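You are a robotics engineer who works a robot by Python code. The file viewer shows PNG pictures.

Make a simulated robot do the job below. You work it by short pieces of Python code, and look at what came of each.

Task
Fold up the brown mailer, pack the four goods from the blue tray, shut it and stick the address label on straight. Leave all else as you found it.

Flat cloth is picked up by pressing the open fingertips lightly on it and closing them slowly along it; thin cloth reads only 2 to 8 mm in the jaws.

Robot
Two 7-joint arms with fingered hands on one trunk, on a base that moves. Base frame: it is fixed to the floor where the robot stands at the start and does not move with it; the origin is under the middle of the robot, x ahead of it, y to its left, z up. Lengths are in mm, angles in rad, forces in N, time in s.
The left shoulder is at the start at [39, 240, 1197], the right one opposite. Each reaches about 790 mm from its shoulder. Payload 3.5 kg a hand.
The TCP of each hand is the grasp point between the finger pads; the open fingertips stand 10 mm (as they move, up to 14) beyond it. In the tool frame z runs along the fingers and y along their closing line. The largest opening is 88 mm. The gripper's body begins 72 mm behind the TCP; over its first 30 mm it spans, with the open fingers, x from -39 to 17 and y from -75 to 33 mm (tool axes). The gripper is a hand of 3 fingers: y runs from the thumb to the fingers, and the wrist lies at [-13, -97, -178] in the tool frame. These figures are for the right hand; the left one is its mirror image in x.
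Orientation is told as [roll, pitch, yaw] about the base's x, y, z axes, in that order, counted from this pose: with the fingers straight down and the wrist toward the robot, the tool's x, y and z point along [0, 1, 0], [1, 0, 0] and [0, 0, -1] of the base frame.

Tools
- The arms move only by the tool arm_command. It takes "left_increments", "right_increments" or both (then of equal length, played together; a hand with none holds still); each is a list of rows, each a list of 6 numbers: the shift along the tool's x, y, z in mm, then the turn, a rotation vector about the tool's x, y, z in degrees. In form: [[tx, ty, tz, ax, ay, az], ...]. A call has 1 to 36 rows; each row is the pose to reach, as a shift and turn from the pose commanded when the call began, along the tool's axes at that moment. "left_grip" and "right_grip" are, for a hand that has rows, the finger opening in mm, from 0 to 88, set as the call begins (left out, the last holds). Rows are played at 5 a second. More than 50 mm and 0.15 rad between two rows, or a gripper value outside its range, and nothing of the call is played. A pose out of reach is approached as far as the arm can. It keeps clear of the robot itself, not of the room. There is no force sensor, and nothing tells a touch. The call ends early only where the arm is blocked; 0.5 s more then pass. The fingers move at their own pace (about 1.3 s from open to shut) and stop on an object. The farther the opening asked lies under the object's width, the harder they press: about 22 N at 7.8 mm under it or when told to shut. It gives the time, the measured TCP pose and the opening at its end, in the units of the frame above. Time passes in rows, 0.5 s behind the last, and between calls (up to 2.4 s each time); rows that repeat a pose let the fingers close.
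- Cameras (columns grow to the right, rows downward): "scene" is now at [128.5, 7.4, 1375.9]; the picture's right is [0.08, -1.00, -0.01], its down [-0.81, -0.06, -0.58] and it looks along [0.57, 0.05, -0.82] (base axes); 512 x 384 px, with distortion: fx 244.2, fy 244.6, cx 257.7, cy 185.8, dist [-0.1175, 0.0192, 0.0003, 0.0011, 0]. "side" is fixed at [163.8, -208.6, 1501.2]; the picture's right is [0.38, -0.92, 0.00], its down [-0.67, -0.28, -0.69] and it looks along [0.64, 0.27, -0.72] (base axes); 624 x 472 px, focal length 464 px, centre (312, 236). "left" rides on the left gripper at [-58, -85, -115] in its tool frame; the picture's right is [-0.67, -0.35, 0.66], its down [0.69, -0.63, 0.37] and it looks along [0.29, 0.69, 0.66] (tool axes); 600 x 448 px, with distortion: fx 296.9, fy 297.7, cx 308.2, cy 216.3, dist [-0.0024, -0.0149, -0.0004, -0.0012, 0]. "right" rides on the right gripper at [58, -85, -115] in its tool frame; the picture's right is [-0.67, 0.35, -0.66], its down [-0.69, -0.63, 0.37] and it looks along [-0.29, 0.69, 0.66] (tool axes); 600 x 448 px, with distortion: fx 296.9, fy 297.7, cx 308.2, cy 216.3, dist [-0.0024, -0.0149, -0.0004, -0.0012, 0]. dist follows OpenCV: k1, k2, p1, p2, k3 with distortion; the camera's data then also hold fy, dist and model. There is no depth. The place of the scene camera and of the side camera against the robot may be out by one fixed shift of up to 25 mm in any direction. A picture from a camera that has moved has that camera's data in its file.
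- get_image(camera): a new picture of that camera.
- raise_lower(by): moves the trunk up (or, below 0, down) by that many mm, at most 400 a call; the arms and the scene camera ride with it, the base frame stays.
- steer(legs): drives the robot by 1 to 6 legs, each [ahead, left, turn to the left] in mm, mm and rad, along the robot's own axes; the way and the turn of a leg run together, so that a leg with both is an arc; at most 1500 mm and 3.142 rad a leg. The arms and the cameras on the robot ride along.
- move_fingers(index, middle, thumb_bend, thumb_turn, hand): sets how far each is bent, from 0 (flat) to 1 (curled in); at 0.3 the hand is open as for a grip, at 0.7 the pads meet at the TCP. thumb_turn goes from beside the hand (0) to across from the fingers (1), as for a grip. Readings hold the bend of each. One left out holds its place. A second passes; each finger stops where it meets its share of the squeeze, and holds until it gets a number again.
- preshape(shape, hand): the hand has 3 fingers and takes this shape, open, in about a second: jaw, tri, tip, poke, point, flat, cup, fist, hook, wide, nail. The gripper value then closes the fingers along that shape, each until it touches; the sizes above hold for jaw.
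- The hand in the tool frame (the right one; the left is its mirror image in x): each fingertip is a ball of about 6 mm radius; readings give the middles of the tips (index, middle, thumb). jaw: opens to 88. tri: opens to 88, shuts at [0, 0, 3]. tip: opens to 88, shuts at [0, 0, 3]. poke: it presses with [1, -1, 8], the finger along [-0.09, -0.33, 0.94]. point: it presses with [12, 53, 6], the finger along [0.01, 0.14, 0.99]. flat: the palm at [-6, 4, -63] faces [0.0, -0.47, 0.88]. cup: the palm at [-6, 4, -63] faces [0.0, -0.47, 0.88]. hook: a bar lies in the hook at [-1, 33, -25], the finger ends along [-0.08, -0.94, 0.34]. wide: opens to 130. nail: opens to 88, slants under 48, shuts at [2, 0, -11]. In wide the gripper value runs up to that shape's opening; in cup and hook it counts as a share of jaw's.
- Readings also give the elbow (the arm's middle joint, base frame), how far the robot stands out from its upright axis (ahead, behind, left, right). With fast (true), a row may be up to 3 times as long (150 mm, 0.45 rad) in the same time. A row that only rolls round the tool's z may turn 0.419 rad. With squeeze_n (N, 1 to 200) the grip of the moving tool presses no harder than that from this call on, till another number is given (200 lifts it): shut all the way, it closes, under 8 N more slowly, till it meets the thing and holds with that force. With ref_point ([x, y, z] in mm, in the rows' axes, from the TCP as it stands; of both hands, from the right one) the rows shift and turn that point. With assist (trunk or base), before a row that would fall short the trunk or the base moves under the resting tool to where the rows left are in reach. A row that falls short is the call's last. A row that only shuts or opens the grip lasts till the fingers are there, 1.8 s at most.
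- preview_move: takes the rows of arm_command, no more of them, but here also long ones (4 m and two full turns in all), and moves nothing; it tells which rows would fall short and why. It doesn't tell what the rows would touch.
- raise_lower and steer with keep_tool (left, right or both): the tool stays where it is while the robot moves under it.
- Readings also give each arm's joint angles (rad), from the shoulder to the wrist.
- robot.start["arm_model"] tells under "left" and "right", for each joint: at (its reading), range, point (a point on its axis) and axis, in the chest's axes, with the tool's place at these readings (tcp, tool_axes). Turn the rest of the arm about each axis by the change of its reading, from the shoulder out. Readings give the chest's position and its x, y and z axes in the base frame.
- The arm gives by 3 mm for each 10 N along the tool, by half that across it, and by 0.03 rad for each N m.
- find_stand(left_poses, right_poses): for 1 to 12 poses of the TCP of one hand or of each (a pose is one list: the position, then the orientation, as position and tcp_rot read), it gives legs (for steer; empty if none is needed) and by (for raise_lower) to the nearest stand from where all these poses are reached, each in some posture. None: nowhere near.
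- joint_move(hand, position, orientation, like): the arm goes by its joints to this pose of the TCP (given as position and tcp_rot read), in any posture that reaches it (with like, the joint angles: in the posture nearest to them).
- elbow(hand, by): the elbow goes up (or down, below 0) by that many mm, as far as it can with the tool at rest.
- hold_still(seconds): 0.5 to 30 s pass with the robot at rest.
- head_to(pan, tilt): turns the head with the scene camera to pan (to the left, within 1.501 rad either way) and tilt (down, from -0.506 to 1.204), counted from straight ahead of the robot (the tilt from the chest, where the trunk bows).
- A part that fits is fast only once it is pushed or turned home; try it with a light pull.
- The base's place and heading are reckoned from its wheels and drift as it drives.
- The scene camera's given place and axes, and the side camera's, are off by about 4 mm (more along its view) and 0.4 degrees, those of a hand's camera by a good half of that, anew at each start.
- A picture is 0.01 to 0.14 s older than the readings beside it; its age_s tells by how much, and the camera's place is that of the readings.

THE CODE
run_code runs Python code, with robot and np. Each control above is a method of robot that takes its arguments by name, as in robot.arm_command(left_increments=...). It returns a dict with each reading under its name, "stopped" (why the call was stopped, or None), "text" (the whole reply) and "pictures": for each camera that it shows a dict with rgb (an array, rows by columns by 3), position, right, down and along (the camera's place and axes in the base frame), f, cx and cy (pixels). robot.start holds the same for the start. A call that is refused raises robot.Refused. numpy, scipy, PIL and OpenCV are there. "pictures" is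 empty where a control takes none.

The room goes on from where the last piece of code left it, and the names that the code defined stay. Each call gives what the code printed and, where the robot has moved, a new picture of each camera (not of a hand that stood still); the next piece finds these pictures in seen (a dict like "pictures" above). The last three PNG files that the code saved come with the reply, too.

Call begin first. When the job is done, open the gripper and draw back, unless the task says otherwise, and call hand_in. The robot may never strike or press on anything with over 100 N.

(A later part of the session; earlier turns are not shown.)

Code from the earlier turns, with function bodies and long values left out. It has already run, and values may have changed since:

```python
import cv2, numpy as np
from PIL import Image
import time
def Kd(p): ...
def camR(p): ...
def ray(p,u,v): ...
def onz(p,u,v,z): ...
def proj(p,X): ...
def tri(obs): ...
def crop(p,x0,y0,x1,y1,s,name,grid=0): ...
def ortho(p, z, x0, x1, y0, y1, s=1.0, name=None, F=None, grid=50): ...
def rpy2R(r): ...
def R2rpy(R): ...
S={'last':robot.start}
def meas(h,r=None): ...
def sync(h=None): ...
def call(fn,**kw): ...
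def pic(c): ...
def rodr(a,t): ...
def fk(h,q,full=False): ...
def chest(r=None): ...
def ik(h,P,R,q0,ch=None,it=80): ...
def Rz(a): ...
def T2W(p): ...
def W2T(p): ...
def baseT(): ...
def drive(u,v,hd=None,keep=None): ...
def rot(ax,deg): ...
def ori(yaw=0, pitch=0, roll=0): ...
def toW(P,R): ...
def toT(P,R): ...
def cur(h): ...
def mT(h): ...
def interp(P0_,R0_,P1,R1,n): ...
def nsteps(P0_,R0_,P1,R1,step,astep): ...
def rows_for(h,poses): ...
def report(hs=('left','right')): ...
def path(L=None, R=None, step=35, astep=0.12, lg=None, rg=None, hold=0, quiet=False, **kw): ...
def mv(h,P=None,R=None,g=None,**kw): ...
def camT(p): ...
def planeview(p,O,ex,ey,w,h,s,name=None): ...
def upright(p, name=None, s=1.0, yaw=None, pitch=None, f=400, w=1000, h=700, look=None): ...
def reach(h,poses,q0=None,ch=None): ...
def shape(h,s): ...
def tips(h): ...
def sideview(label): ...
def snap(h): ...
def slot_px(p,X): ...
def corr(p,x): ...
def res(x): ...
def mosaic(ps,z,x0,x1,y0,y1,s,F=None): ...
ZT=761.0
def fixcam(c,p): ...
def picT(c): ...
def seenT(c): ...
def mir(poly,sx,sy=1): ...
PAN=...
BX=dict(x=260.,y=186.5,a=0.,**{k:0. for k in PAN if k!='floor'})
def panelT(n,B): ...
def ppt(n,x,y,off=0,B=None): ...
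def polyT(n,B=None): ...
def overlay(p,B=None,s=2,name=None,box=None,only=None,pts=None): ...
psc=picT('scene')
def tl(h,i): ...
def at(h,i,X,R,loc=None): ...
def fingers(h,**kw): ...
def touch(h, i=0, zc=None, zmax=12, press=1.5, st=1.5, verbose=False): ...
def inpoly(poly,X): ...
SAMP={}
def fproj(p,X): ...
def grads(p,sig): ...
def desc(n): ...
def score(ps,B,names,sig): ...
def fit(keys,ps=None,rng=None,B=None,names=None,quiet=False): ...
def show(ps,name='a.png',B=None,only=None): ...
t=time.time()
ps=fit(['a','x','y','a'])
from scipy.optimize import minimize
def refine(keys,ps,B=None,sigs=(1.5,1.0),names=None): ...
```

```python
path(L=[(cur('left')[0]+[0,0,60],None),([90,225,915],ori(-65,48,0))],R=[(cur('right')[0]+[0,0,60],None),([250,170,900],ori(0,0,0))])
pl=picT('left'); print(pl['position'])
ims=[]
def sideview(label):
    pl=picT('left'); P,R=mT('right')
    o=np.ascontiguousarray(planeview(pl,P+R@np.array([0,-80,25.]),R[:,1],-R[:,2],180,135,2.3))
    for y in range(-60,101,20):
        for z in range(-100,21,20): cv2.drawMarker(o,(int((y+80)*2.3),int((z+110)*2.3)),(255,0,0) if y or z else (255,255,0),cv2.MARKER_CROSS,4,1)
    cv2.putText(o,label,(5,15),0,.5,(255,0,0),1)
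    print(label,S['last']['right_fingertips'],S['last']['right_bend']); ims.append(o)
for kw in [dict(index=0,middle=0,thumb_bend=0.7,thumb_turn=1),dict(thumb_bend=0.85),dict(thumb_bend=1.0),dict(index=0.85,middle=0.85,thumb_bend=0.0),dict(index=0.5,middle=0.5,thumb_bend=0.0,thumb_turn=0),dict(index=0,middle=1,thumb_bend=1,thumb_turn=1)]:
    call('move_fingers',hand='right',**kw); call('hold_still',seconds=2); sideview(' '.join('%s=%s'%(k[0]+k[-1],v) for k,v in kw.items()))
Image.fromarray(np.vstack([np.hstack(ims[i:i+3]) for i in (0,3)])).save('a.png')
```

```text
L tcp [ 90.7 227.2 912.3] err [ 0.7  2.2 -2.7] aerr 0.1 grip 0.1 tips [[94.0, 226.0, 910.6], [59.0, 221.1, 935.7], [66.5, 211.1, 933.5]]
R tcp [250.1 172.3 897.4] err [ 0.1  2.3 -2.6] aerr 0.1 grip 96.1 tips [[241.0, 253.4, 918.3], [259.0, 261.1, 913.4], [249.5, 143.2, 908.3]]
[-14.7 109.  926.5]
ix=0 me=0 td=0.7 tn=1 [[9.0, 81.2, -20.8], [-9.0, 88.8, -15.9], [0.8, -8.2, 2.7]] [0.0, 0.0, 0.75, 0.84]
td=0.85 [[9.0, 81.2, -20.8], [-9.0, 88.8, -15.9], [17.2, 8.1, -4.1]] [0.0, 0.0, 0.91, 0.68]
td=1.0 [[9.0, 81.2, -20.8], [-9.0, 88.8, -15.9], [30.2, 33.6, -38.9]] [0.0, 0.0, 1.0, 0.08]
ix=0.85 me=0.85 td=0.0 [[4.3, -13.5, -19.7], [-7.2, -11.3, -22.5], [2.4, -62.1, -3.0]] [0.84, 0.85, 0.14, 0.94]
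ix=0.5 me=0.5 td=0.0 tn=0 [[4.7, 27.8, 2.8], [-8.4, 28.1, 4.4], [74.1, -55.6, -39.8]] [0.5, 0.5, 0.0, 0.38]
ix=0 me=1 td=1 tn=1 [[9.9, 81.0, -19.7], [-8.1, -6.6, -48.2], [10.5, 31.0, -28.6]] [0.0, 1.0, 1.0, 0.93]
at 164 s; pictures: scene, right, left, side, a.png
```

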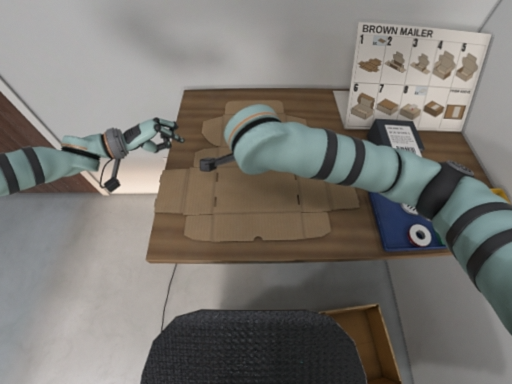

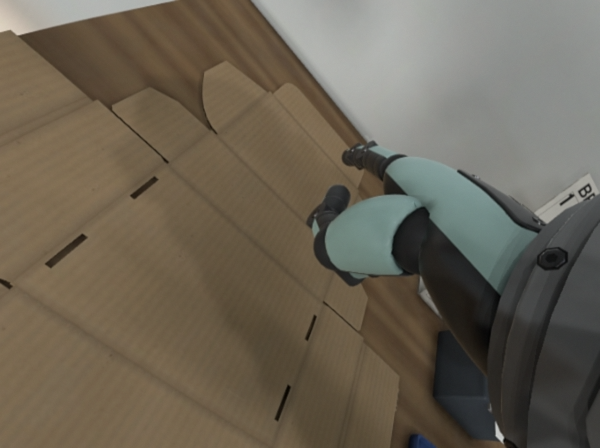

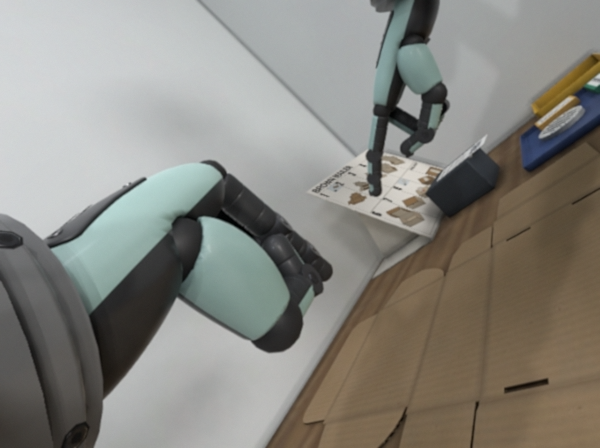

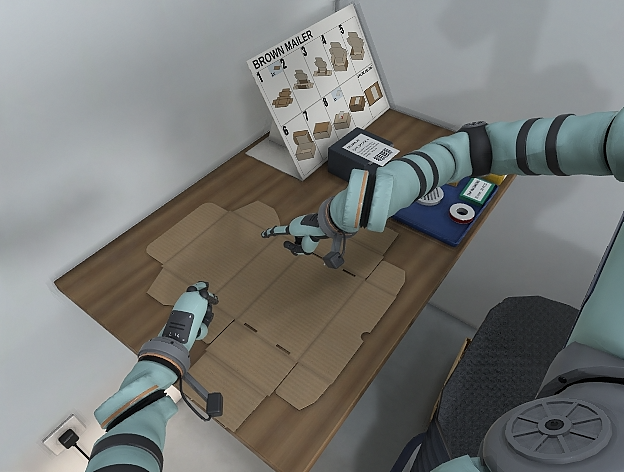

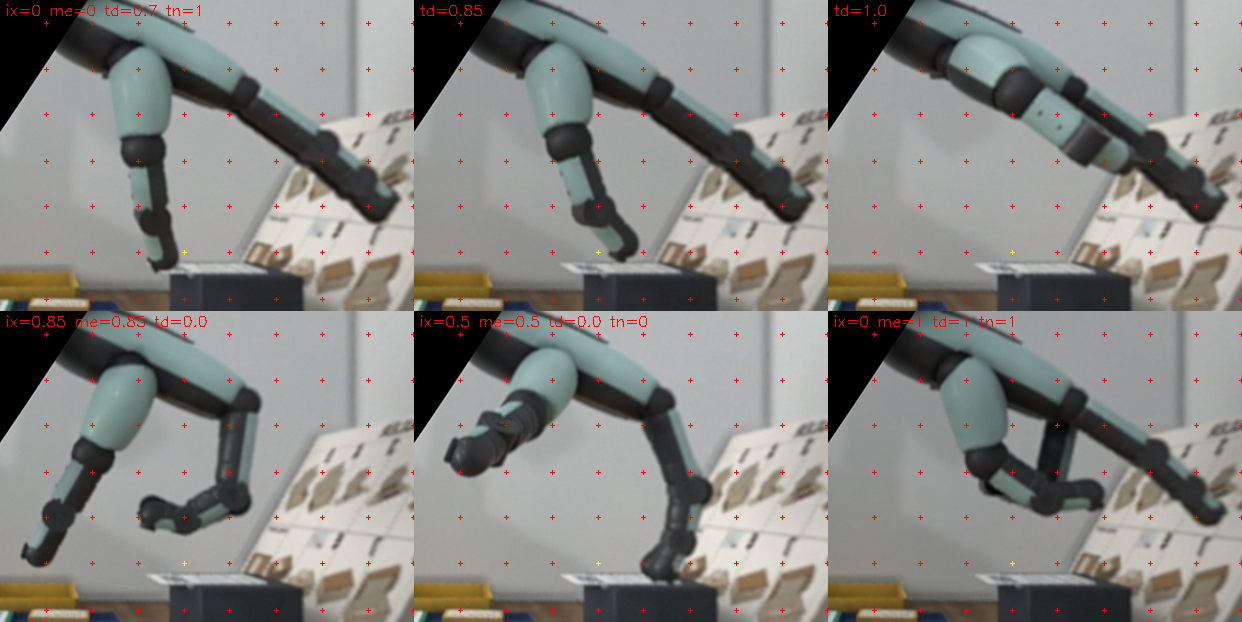

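```python
shape('right','poke'); call('hold_still',seconds=1.5)
RL=ori(-40,10,0); RR=ori(40,10,0)
a=ppt('floor',-65,10); b=ppt('floor',65,10)
path(L=[at('left',0,[a[0],a[1],830],RL),at('left',0,[a[0],a[1],774],RL)],R=[at('right',0,[b[0],b[1],830],RR),at('right',0,[b[0],b[1],774],RR)])
path(L=[at('left',0,[a[0],a[1],766],RL)],R=[at('right',0,[b[0],b[1],766],RR)],step=3)
path(L=[(cur('left')[0]+[-30,-25,0],None)],R=[(cur('right')[0]+[-30,-26.5,0],None)],step=6)
BX['x']-=30;BX['y']-=25.7;BX['a']=0
ps=fit(['x','y','a']); refine(['x','y','a'],ps); show(ps)
```

```text
L tcp [195.4 203.2 777.1] err [0.8 0.7 0.2] aerr 0.2 grip 0.1 tips [[198.0, 202.3, 774.2], [182.8, 200.5, 814.8], [192.5, 193.1, 811.5]]
R tcp [328.6 205.3 775.7] err [-1.3  1.6 -1.6] aerr 0.5 grip 0.0 tips [[325.8, 205.0, 772.4], [341.1, 203.4, 814.5], [331.4, 195.7, 808.9]]
L tcp [194.5 203.6 770.4] err [-0.1  1.1  1.5] aerr 0.2 grip 0.1 tips [[197.0, 202.7, 767.5], [181.9, 200.8, 808.1], [191.6, 193.4, 804.7]]
R tcp [329.4 206.5 771.2] err [-0.5  2.7  1.9] aerr 0.6 grip 0.0 tips [[326.7, 206.1, 767.9], [342.1, 204.5, 810.0], [332.3, 196.8, 804.4]]
L tcp [166.7 178.7 771.2] err [2.  1.2 2.3] aerr 0.4 grip 0.1 tips [[169.1, 177.4, 769.0], [153.9, 175.9, 808.8], [164.8, 168.5, 804.3]]
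R tcp [300.7 180.  770.9] err [0.9 2.7 1.6] aerr 0.6 grip 0.0 tips [[299.2, 178.5, 768.6], [313.4, 178.0, 809.7], [302.2, 170.2, 803.1]]
{'x': 230.1, 'y': 178.5, 'a': -4.4}
{'x': 257.6, 'y': 187.1, 'a': 1.0} 1211
at 173 s; pictures: scene, right, left, side, a.png
```

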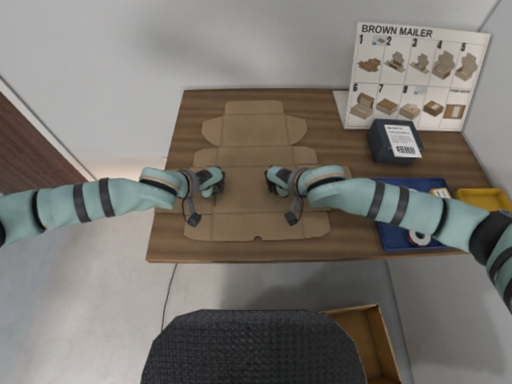

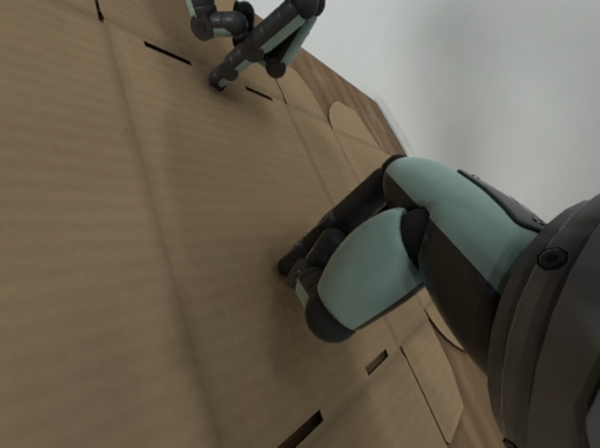

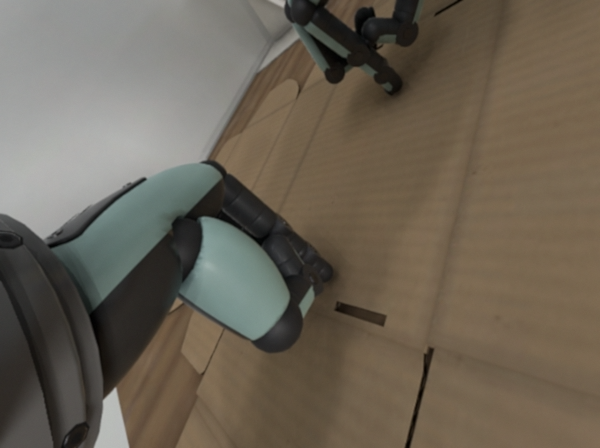

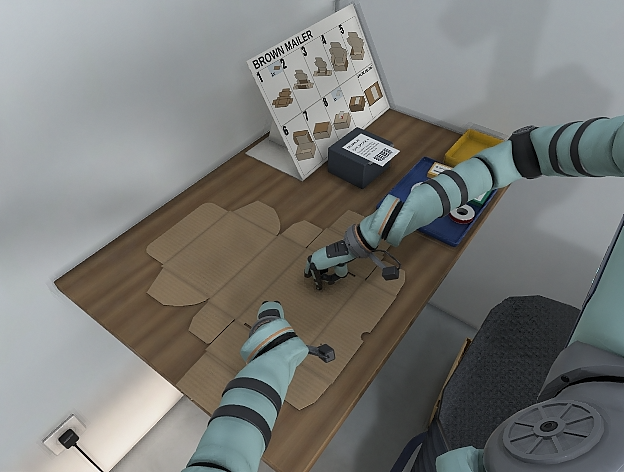

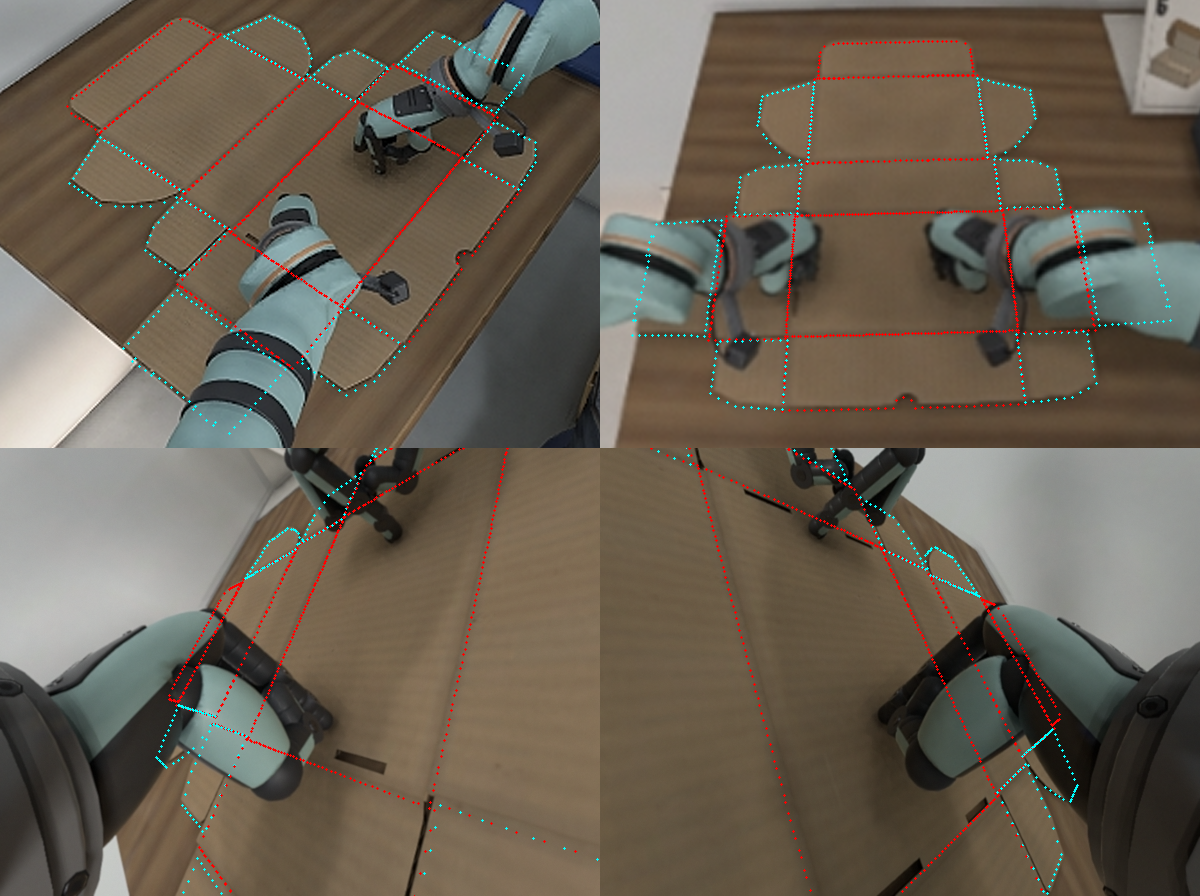

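```python
path(L=[(cur('left')[0]+[-20,-20,70],None)],R=[(cur('right')[0]+[40,-20,70],None)],quiet=True)
IDX=dict(index=0.0,middle=1.0,thumb_bend=1.0,thumb_turn=1.0)
PAD=dict(index=0.2,middle=1.0,thumb_bend=1.0,thumb_turn=1.0)
def setf(h,cfg,wait=1.5):
    call('move_fingers',hand=h,**cfg)
    if wait: call('hold_still',seconds=wait)
    print(h,S['last'][h+'_bend'],S['last'][h+'_fingertips'])
setf('left',PAD,0); setf('right',PAD)
RL=ori(-40,5,0); RR=ori(40,5,0)
a=ppt('floor',-55,20); b=ppt('floor',55,20)
path(L=[at('left',0,[a[0],a[1],800],RL),at('left',0,[a[0],a[1],773],RL)],R=[at('right',0,[b[0],b[1],800],RR),at('right',0,[b[0],b[1],773],RR)])
touch('left',press=1.0,st=1); touch('right',press=1.0,st=1)
path(L=[(cur('left')[0]+[-20,-20,0],None)],R=[(cur('right')[0]+[-20,-22,0],None)],step=5)
ps=[picT(c) for c in ('side','scene')]
best=max([(score(ps,{**BX,'x':BX['x']-k,'y':BX['y']-k},[n for n in PAN if n[0]!='T'],2.0),k) for k in range(0,24,2)]); print(best)
BX['x']-=best[1];BX['y']-=best[1]; refine(['x','y','a'],ps)
```

```text
left [0.35, 1.0, 0.96, 0.97] [[-5.4, 43.4, 4.0], [8.7, -5.4, -48.4], [-9.4, 23.9, -28.0]]
right [0.21, 1.0, 1.0, 0.93] [[6.4, 59.0, -1.9], [-8.4, -6.6, -49.1], [8.7, 30.5, -28.1]]
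L tcp [158.2 164.4 762.6] err [-0.5  0.9 -1.9] aerr 0.2 grip 24.3 tips [[201.7, 207.0, 770.9], [145.6, 162.1, 809.8], [184.5, 180.1, 792.7]]
R tcp [355.1 168.2 763.8] err [ 0.4  0.9 -2.2] aerr 0.5 grip 24.1 tips [[312.8, 209.3, 770.9], [368.7, 165.4, 812.1], [330.7, 184.3, 794.5]]
left touch [np.float64(771.5)] lag 1.6
right touch [np.float64(770.1), np.float64(770.5)] lag 1.4
L tcp [140.1 143.9 762.4] err [ 1.4  0.4 -1.1] aerr 0.2 grip 24.3 tips [[183.6, 186.6, 770.7], [127.5, 141.7, 809.6], [166.4, 159.7, 792.5]]
R tcp [333.7 145.9 762.6] err [-1.1  0.5 -1.4] aerr 0.4 grip 24.3 tips [[290.6, 187.9, 771.1], [347.3, 143.0, 810.9], [308.3, 162.6, 793.4]]
(np.float64(832.4765924234275), 2)
{'x': 256.1, 'y': 186.1, 'a': 0.7} 848
at 183 s; pictures: scene, right, left, side
```

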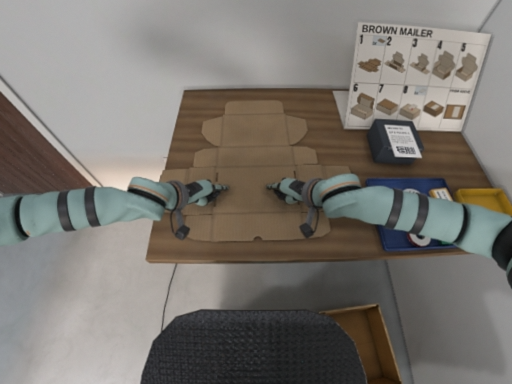

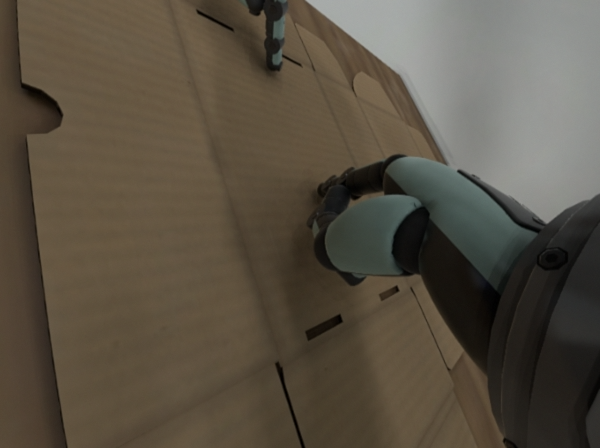

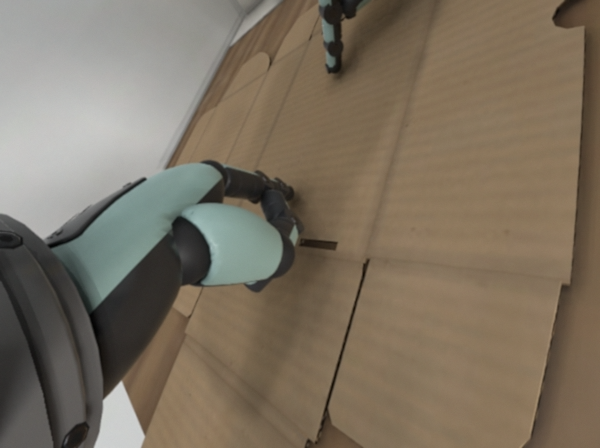

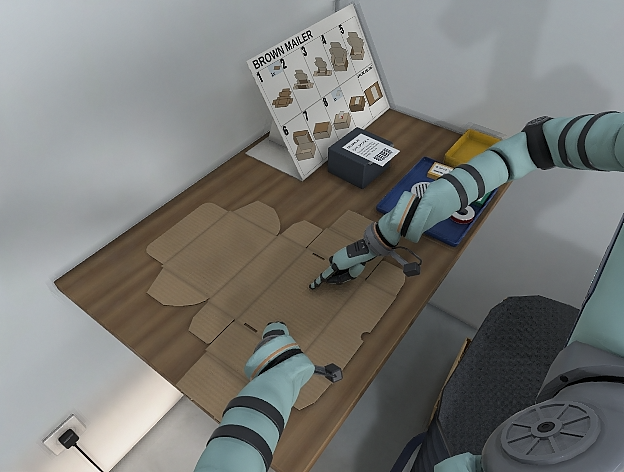

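```python
def findxy(ps,dx,dy,n=12):
    nm=[k for k in PAN if k[0]!='T']
    best=max([(score(ps,{**BX,'x':BX['x']+dx*k/n,'y':BX['y']+dy*k/n},nm,2.0),k) for k in range(0,n+2)])
    BX['x']+=dx*best[1]/n;BX['y']+=dy*best[1]/n; refine(['x','y','a'],ps)
path(L=[(cur('left')[0]+[15,15,3],None),(cur('left')[0]+[15,15,-5],None)],R=[(cur('right')[0]+[20,15,3],None),(cur('right')[0]+[20,15,-5],None)],step=5)
print(tl('left',0),tl('right',0))
path(L=[(cur('left')[0]+[-20,-20,0],None)],R=[(cur('right')[0]+[-20,-21,0],None)],step=4)
print(tl('left',0),tl('right',0))
ps=[picT(c) for c in ('side','scene')]; findxy(ps,-20,-20)
```

```text
L tcp [154.3 157.9 758.2] err [ 0.6 -0.6 -0.3] aerr 0.1 grip 24.8 tips [[198.0, 200.7, 767.9], [141.7, 155.6, 805.4], [180.6, 173.6, 788.4]]
R tcp [353.9 161.5 758.1] err [-0.9  1.2 -0.9] aerr 0.5 grip 24.6 tips [[309.6, 205.3, 767.2], [367.5, 158.5, 806.4], [328.5, 178.3, 789.0]]
[-5.9 61.5 -4.4] [ 6.3 62.5 -3.4]
L tcp [134.3 139.3 760.1] err [0.6 0.8 1.6] aerr 0.2 grip 24.1 tips [[178.9, 180.7, 768.3], [121.5, 137.0, 807.3], [158.8, 155.3, 790.9]]
R tcp [333.4 139.3 757.7] err [-1.4 -0.  -1.3] aerr 0.7 grip 24.5 tips [[289.1, 183.0, 766.9], [347.3, 136.4, 805.9], [309.1, 155.1, 788.3]]
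[-7.7 60.8 -2.7] [ 6.3 62.5 -3.4]
{'x': 255.6, 'y': 184.1, 'a': 0.8} 887
at 187 s; pictures: scene, right, left, side
```

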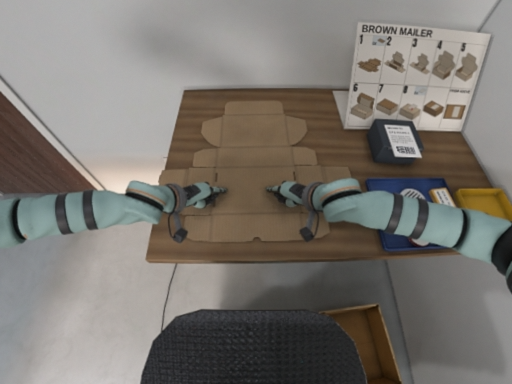

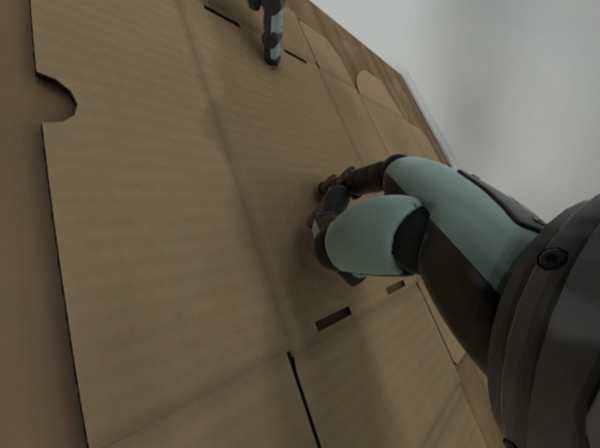

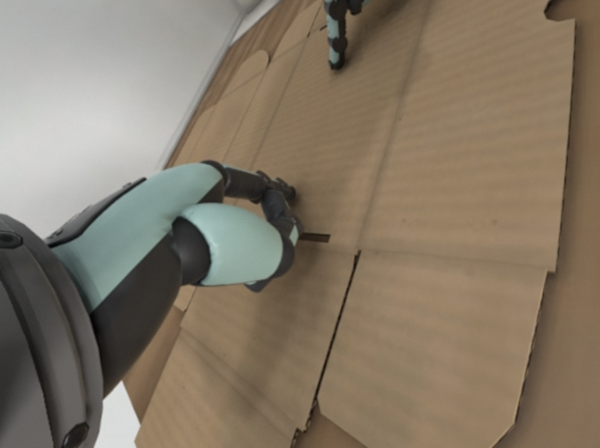

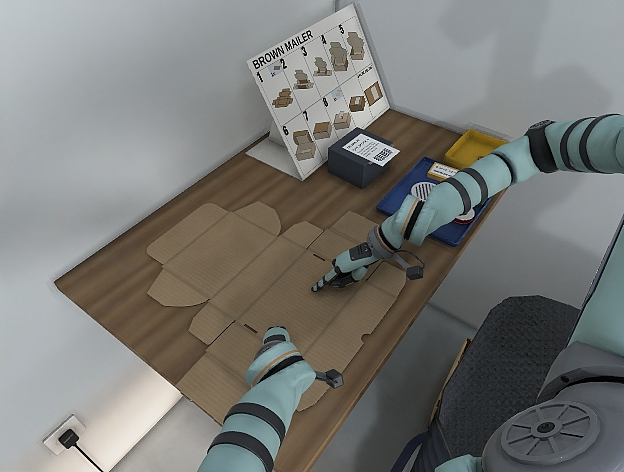

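```python
path(L=[(cur('left')[0]+[0,0,10],None),(cur('left')[0]+[20,25,10],None),(cur('left')[0]+[20,25,-7],None)],R=[(cur('right')[0]+[0,0,10],None),(cur('right')[0]+[20,25,10],None),(cur('right')[0]+[20,25,-7],None)],step=6)
print(tl('left',0),tl('right',0))
path(L=[(cur('left')[0]+[-20,-20,0],None)],R=[(cur('right')[0]+[-20,-21,0],None)],step=4)
print(tl('left',0),tl('right',0))
ps=[picT(c) for c in ('side','scene')]; findxy(ps,-20,-20)
```

```text
L tcp [155.  163.  755.6] err [ 1.2 -0.5  4.1] aerr 0.9 grip 25.8 tips [[200.5, 207.2, 767.1], [141.7, 160.2, 802.6], [179.2, 178.6, 786.7]]
R tcp [353.2 165.2 755.4] err [-1.6  0.9  3.4] aerr 1.2 grip 25.3 tips [[309.0, 209.9, 766.9], [367.4, 161.7, 803.5], [329.3, 181.0, 786.6]]
[-6.4 64.  -5. ] [ 5.5 63.5 -4.8]
L tcp [134.2 145.2 751.8] err [0.4 1.7 0.3] aerr 0.3 grip 28.3 tips [[186.7, 190.3, 766.8], [121.3, 142.7, 799.0], [158.6, 161.1, 782.6]]
R tcp [335.3 144.5 750.1] err [ 0.6  1.2 -1.9] aerr 0.5 grip 30.0 tips [[281.4, 191.4, 768.0], [349.0, 141.6, 798.4], [311.1, 160.7, 780.9]]
[-11.4  69.4  -8.6] [ 11.7  71.8 -11.4]
{'x': 253.0, 'y': 181.3, 'a': 0.7} 868
at 192 s; pictures: scene, right, left, side
```

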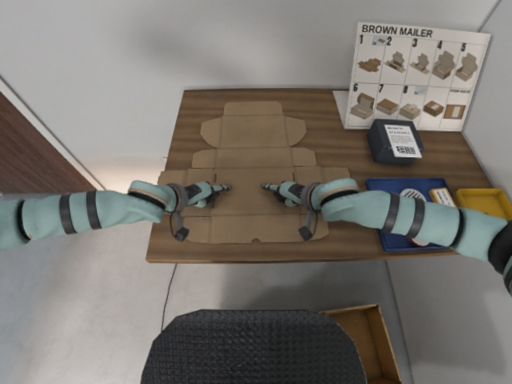

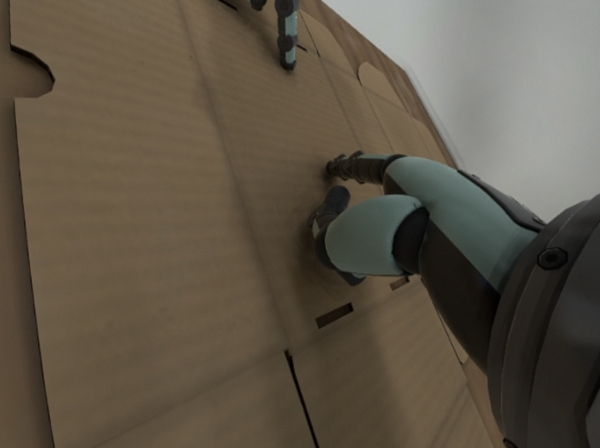

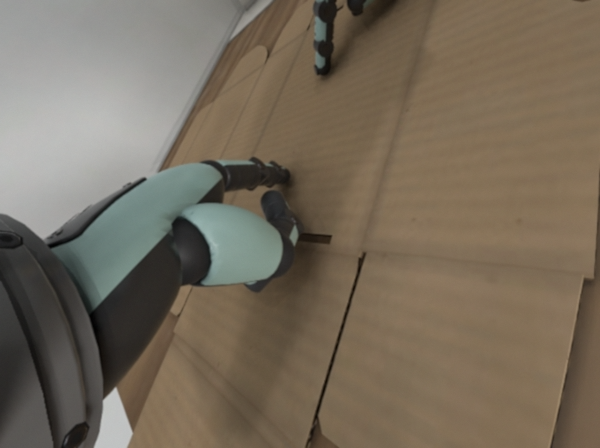

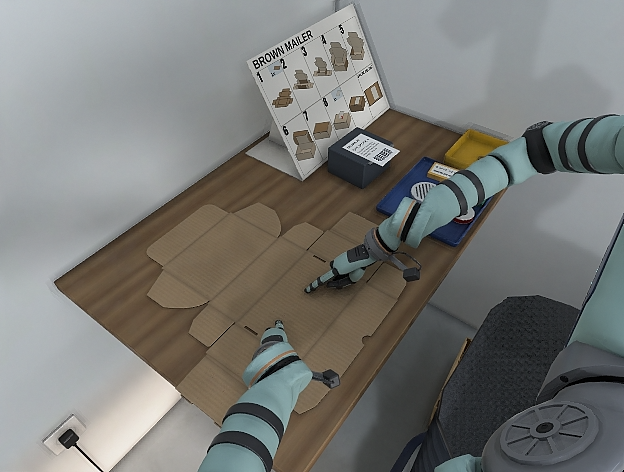

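```python
path(L=[(cur('left')[0]+[0,0,60],None),([30,200,850],ori(-15,0,0))],R=[(cur('right')[0]+[0,0,60],None),([470,200,850],ori(15,0,0))],quiet=True)
shape('left','nail'); shape('right','nail')
path(L=[(None,None)],R=[(None,None)],lg=45,rg=45,hold=8,quiet=True)
setf('left',dict(thumb_bend=1.0,thumb_turn=0.0),0); setf('right',dict(thumb_bend=1.0,thumb_turn=0.0))
RL=ori(-15,0,0); RR=ori(15,0,0)
a=ppt('floor',-215,80); b=ppt('floor',215,80); print(a,b)
path(L=[at('left',0,[a[0],a[1],800],RL),at('left',0,[a[0],a[1],774],RL)],R=[at('right',0,[b[0],b[1],800],RR),at('right',0,[b[0],b[1],774],RR)])
path(L=[at('left',0,[a[0],a[1],766.5],RL)],R=[at('right',0,[b[0],b[1],766.5],RR)],step=3)
path(L=[(cur('left')[0]+[0,-30,0],None)],R=[(cur('right')[0]+[0,-33,0],None)],step=4)
ps=[picT(c) for c in ('side','scene')]; findxy(ps,0,-26)
```

```text
left [0.56, 0.93, 0.98, 1.0] [[-0.4, 27.7, -9.5], [7.9, -2.8, -38.7], [-11.9, 26.2, -26.7]]
right [0.57, 0.93, 1.0, 0.82] [[0.0, 28.0, -10.8], [-8.2, -2.9, -39.1], [18.3, 30.8, -29.6]]
[ 37.  258.6 761.7] [467.  264.1 761.7]
L tcp [ 31.1 234.  763.3] err [ 1.6  2.1 -1.2] aerr 0.5 grip 11.5 tips [[38.9, 260.7, 772.7], [22.8, 233.6, 802.0], [56.1, 258.7, 791.9]]
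R tcp [475.  236.3 760.7] err [ 0.8 -0.7 -2.5] aerr 0.3 grip 11.5 tips [[467.9, 263.4, 771.5], [483.8, 235.7, 799.8], [449.5, 261.4, 790.4]]
L tcp [ 29.6 233.5 756.5] err [ 0.1  1.5 -0.5] aerr 0.5 grip 11.4 tips [[37.8, 261.3, 766.7], [21.2, 233.0, 795.2], [54.6, 258.1, 785.1]]
R tcp [473.6 237.  755.7] err [-0.6 -0.1  0. ] aerr 0.5 grip 10.9 tips [[466.6, 264.1, 766.6], [482.5, 236.2, 794.7], [448.3, 262.1, 785.5]]
L tcp [ 29.  202.9 755.8] err [-0.5  0.9 -1.2] aerr 0.5 grip 11.5 tips [[37.2, 230.7, 766.0], [20.6, 202.4, 794.5], [54.0, 227.4, 784.5]]
R tcp [474.  205.8 756. ] err [-0.2  1.8  0.3] aerr 0.5 grip 11.0 tips [[466.7, 233.8, 766.7], [483.0, 205.0, 795.0], [448.7, 230.9, 785.8]]
{'x': 258.0, 'y': 162.5, 'a': 0.3} 1086
at 207 s; pictures: scene, right, left, side
```

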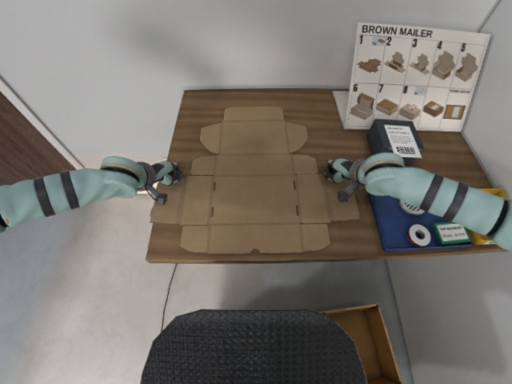

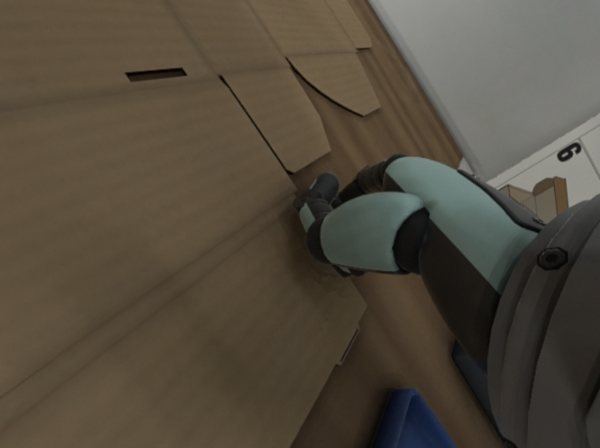

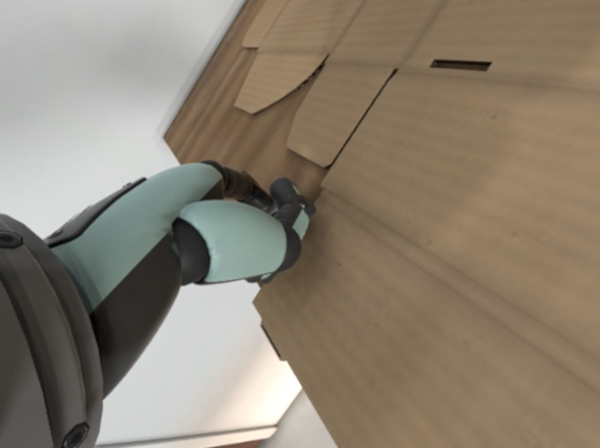

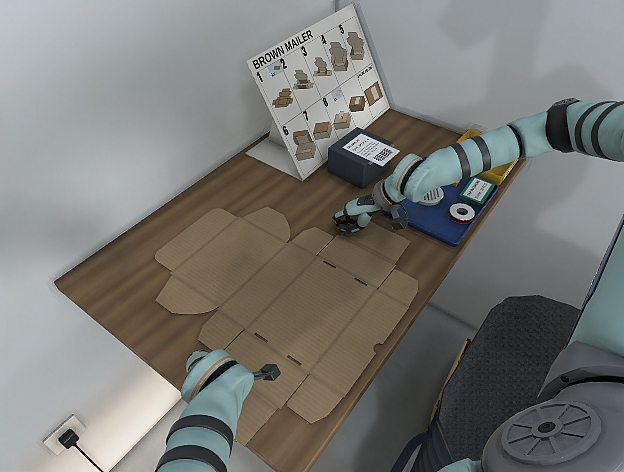

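```python
path(L=[(cur('left')[0]+[0,-47,0],None)],R=[(cur('right')[0]+[0,-48,0],None)],step=4)
path(L=[(cur('left')[0]+[0,5,0],None),(cur('left')[0]+[0,5,80],None)],R=[(cur('right')[0]+[0,5,0],None),(cur('right')[0]+[0,5,80],None)],quiet=True)
ps=[picT(c) for c in ('side','scene','left','right')]; BX['y']-=30; findxy(ps,0,-20); show(ps)
for p in ps:
    B=dict(BX); refine(['x','y','a'],[p],B)
print(W2T(S['last']['chest position']))
```

```text
L tcp [ 29.1 155.1 756.8] err [-0.4  0.1 -0.2] aerr 0.5 grip 11.4 tips [[37.3, 182.9, 767.0], [20.7, 154.6, 795.5], [54.1, 179.6, 785.5]]
R tcp [472.5 156.2 755.9] err [-1.8  0.1  0.2] aerr 0.5 grip 11.0 tips [[465.2, 184.2, 766.6], [481.4, 155.4, 794.9], [447.1, 181.3, 785.7]]
{'x': 255.8, 'y': 114.9, 'a': 0.3} 1366
{'x': 257.9, 'y': 114.7, 'a': 0.3} 560
{'x': 252.6, 'y': 115.4, 'a': 0.5} 473
{'x': 255.7, 'y': 114.8, 'a': 0.2} 190
{'x': 252.2, 'y': 117.8, 'a': -0.8} 203
[ 251.3 -289.7 1167.1]
at 211 s; pictures: scene, right, left, side, a.png
```

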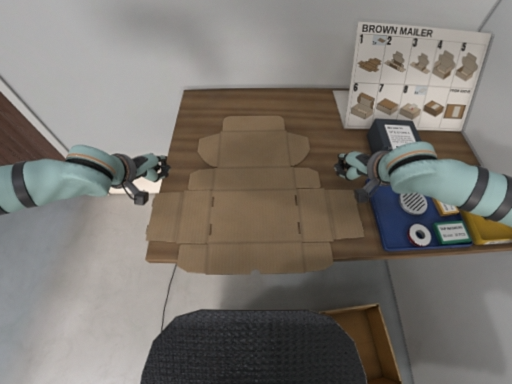

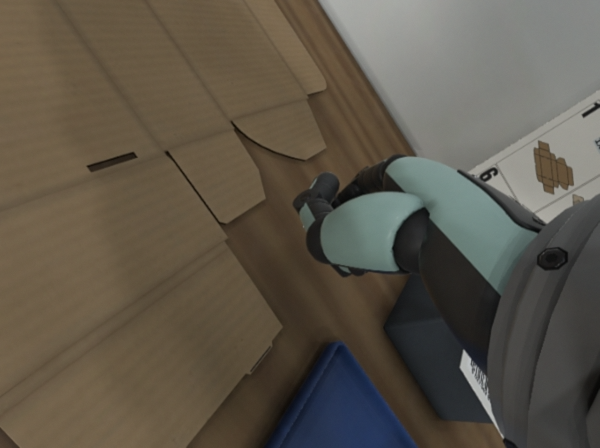

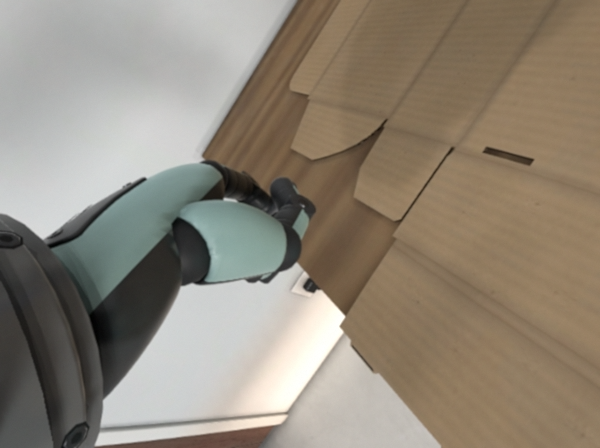

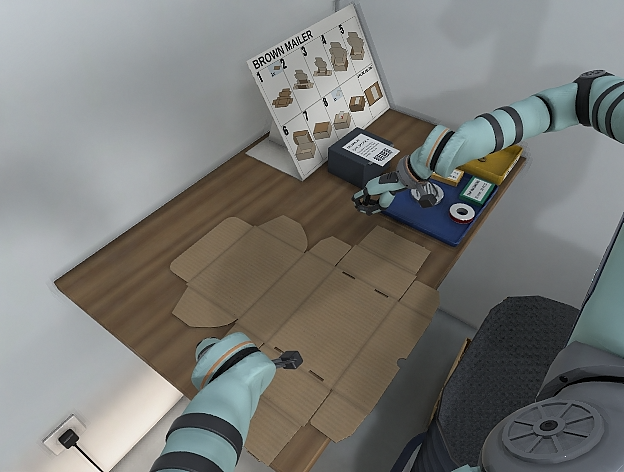

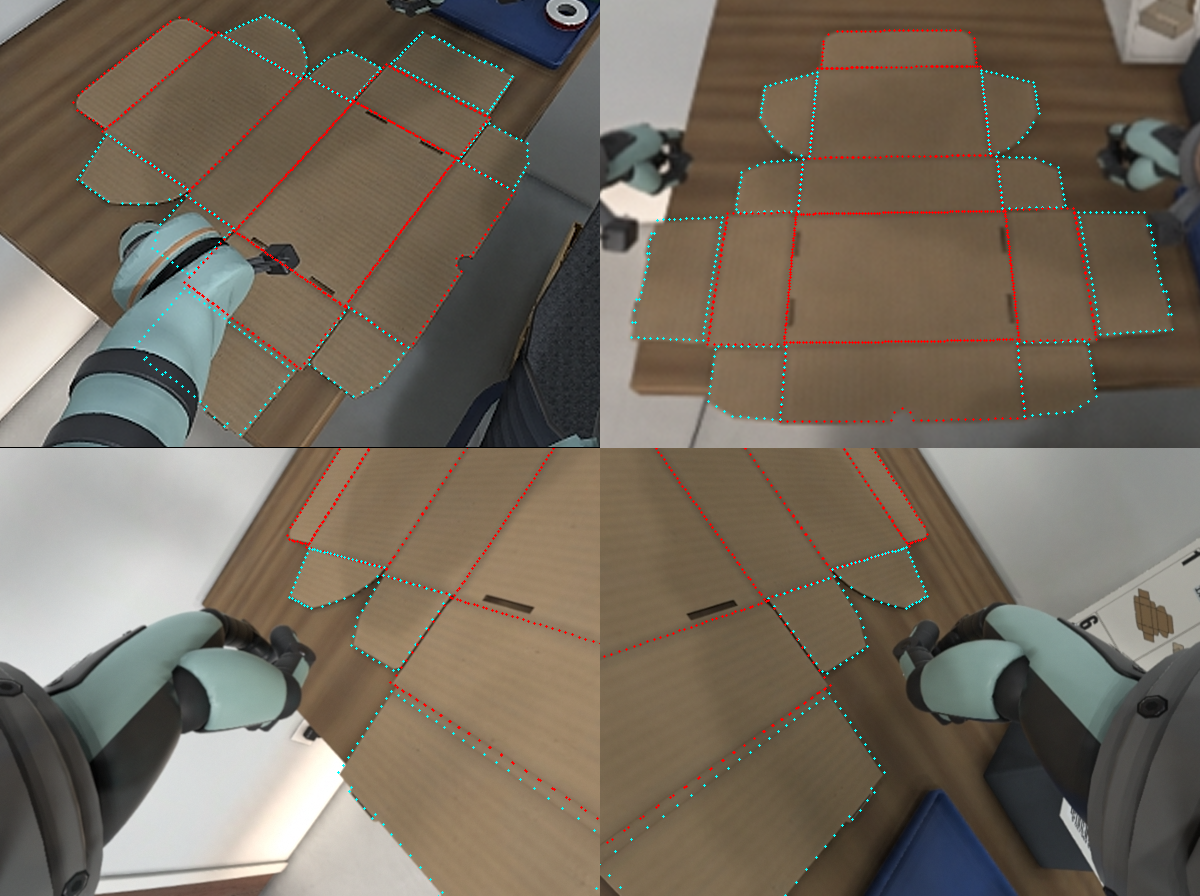

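```python
print(baseT(), S['last']['head pan, tilt'])
print(psc['position'],ps[1]['position'],ps[1]['right']*100,psc['right']*100)
ims=[ortho(p,ZT,-30,130,-40,330,2.4,None,None,grid=20) for p in (ps[0],ps[1],ps[2])]
Image.fromarray(np.hstack(ims)).save('a.png')
```

```text
(np.float64(249.54475941838476), np.float64(-297.3078652143935), np.float64(89.44703007711803)) [0.0, 0.901]
[ 252.4 -157.1 1337.2] [ 263.6 -144.3 1313.5] [100.   -1.   -0.3] [100.   -1.1  -0. ]
at 211 s; pictures: a.png
```

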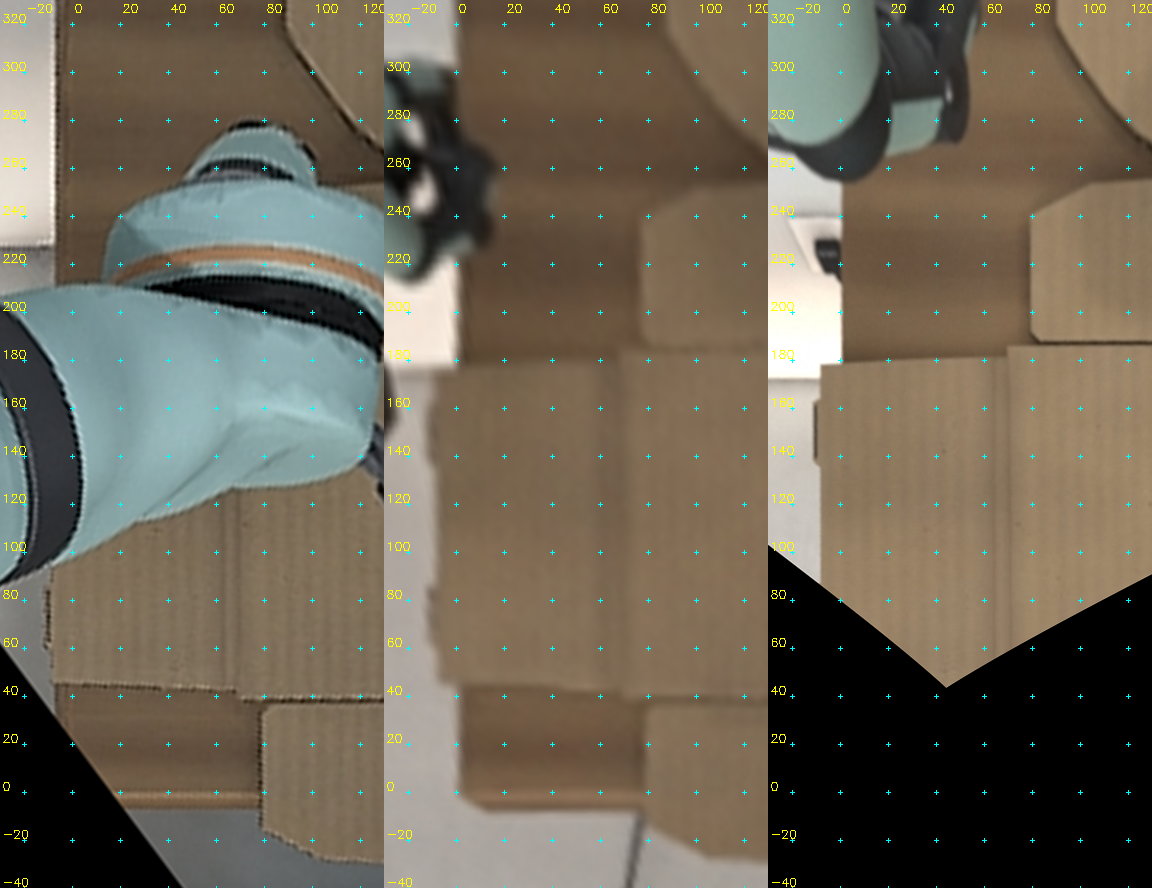

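```python
def prev(h,poses,step=60):
    seq=[];last=cur(h)
    for P,R in poses:
        P=np.array(P,float); seq+=interp(*last,P,R,nsteps(*last,P,R,step,0.3)); last=(P,R)
    if len(seq)>36: seq=[seq[int(i)] for i in np.linspace(0,len(seq)-1,36)]
    r=robot.preview_move(**{h+'_increments':rows_for(h,seq)}); print(h,len(seq),r['text'].split('\n')[0])
shape('left','poke'); setf('right',IDX)
def hold_at(h,x,y,R,zc=765.5,hi=830,i=0):
    a=ppt('floor',x,y); k='L' if h=='left' else 'R'
    path(**{k:[at(h,i,[a[0],a[1],hi],R),at(h,i,[a[0],a[1],775],R)]},quiet=True)
    path(**{k:[at(h,i,[a[0],a[1],zc],R)]},step=4)
hold_at('left',20,10,ori(-70,5,0),hi=850)
def wallpt(n,ang,x,y,off):
    return ppt(n,x,y,off,{**BX,n:ang})
def Fpose(ang,x=55,y=-131,off=-7.5):
    pit=np.interp(ang,[0,60,130],[41,25,0]); yaw=np.interp(ang,[0,60,130],[55,40,25])
    return at('right',0,wallpt('F',ang,x,y,off),ori(yaw,pit,0))
P,R=Fpose(0,off=-14)
W=[([480,0,850],ori(40,25,0)),(P+[45,-45,60],R),(P+[45,-45,0],R),(P,R)]
prev('right',W+[Fpose(a) for a in range(0,131,20)])
reach('right',W+[Fpose(a) for a in (60,130)]);
```

```text
right [0.0, 1.0, 1.0, 0.93] [[9.9, 80.0, -20.9], [-7.8, -5.2, -47.7], [9.8, 30.1, -27.8]]
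L tcp [276.  126.8 771.2] err [1.3 0.5 3.5] aerr 0.1 grip 0.0 tips [[275.6, 124.3, 769.1], [266.6, 131.8, 809.7], [273.0, 120.1, 807.1]]
right 16 every row is in reach
right [480.   0. 850.] err (0, 0) q [-0.27, 1.41, -0.48, 2.42, -0.3, -0.27, 1.32] elbow [ 787.3 -284.2 1101.9]
right [400.5 -79.5 739.4] err (np.float64(0.2), np.float64(0.0)) q [-0.46, 0.75, -0.49, 1.97, -0.85, 0.54, 0.77] elbow [ 680.9 -389.1  965.6]
right [400.5 -79.5 679.4] err (np.float64(0.1), np.float64(0.0)) q [-0.39, 0.62, -0.49, 1.71, -0.86, 0.71, 0.6] elbow [ 650.6 -379.6  935.4]
right [355.5 -34.5 679.4] err (0, 0) q [-0.25, 0.56, -0.58, 1.69, -0.89, 0.55, 0.73] elbow [ 636.1 -340.7  909.9]
right [359.9 -34.7 757.2] err (0, 0) q [0.0, 0.95, -1.04, 2.26, -0.48, -0.6, 1.27] elbow [ 722.7 -265.4  966.3]
right [353.8   8.7 791.6] err (np.float64(0.2), np.float64(0.0)) q [0.33, 0.75, -0.97, 2.37, 0.58, -1.6, 1.33] elbow [ 675.1 -169.5  934.6]
at 219 s; pictures: scene, right, left, side
```

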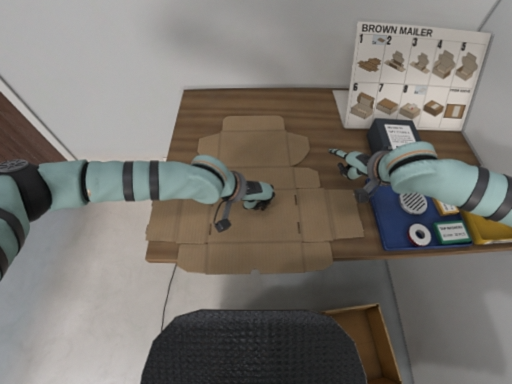

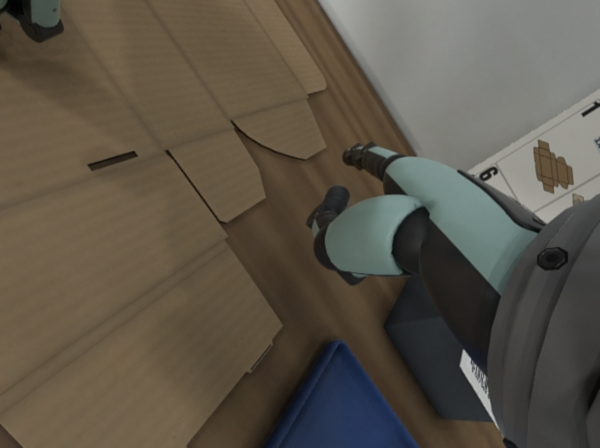

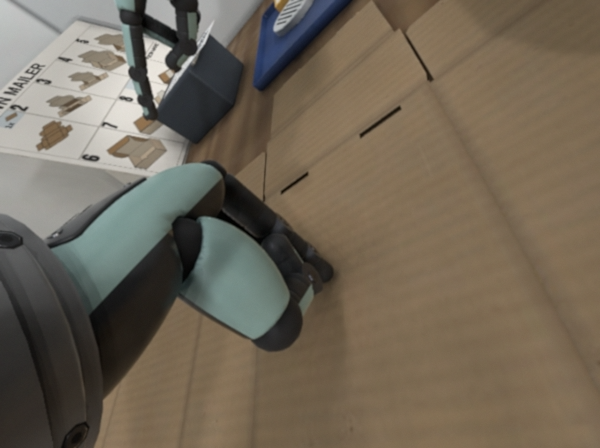

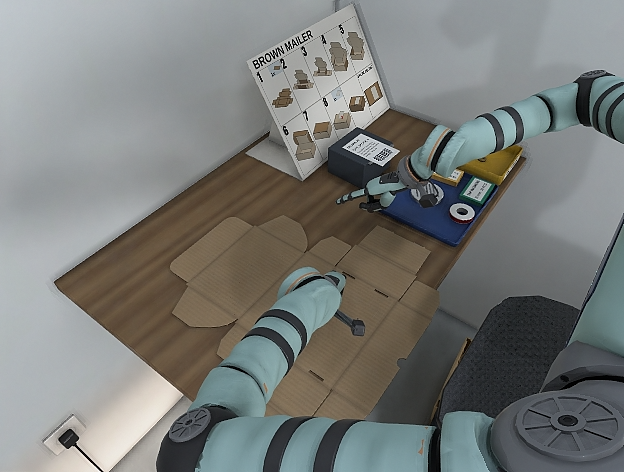

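```python
path(R=W)
path(R=[Fpose(a) for a in range(0,41,8)],step=8)
BX['F']=40
ps=fit(['F','eFL','eFR']); refine(['x','y','a','F'],ps); show(ps); print(tl('right',0))
```

```text
R tcp [353.1 -35.3 679.2] err [-2.4 -0.8 -0.2] aerr 0.4 grip 36.1 tips [[309.5, -16.2, 747.6], [386.4, -49.2, 711.7], [343.9, -40.6, 720.0]]
R tcp [358.3 -42.1 734.1] err [-1.5 -1.2 -2. ] aerr 0.2 grip 32.7 tips [[309.6, -9.0, 785.4], [384.1, -56.8, 772.6], [343.0, -40.7, 773.3]]
{'F': 29.0, 'eFL': 1.8, 'eFR': 4.7}
{'x': 257.5, 'y': 115.8, 'a': 0.3, 'F': 28.1} 1179
[ 10.8  75.9 -15. ]
at 225 s; pictures: scene, right, side, a.png
```

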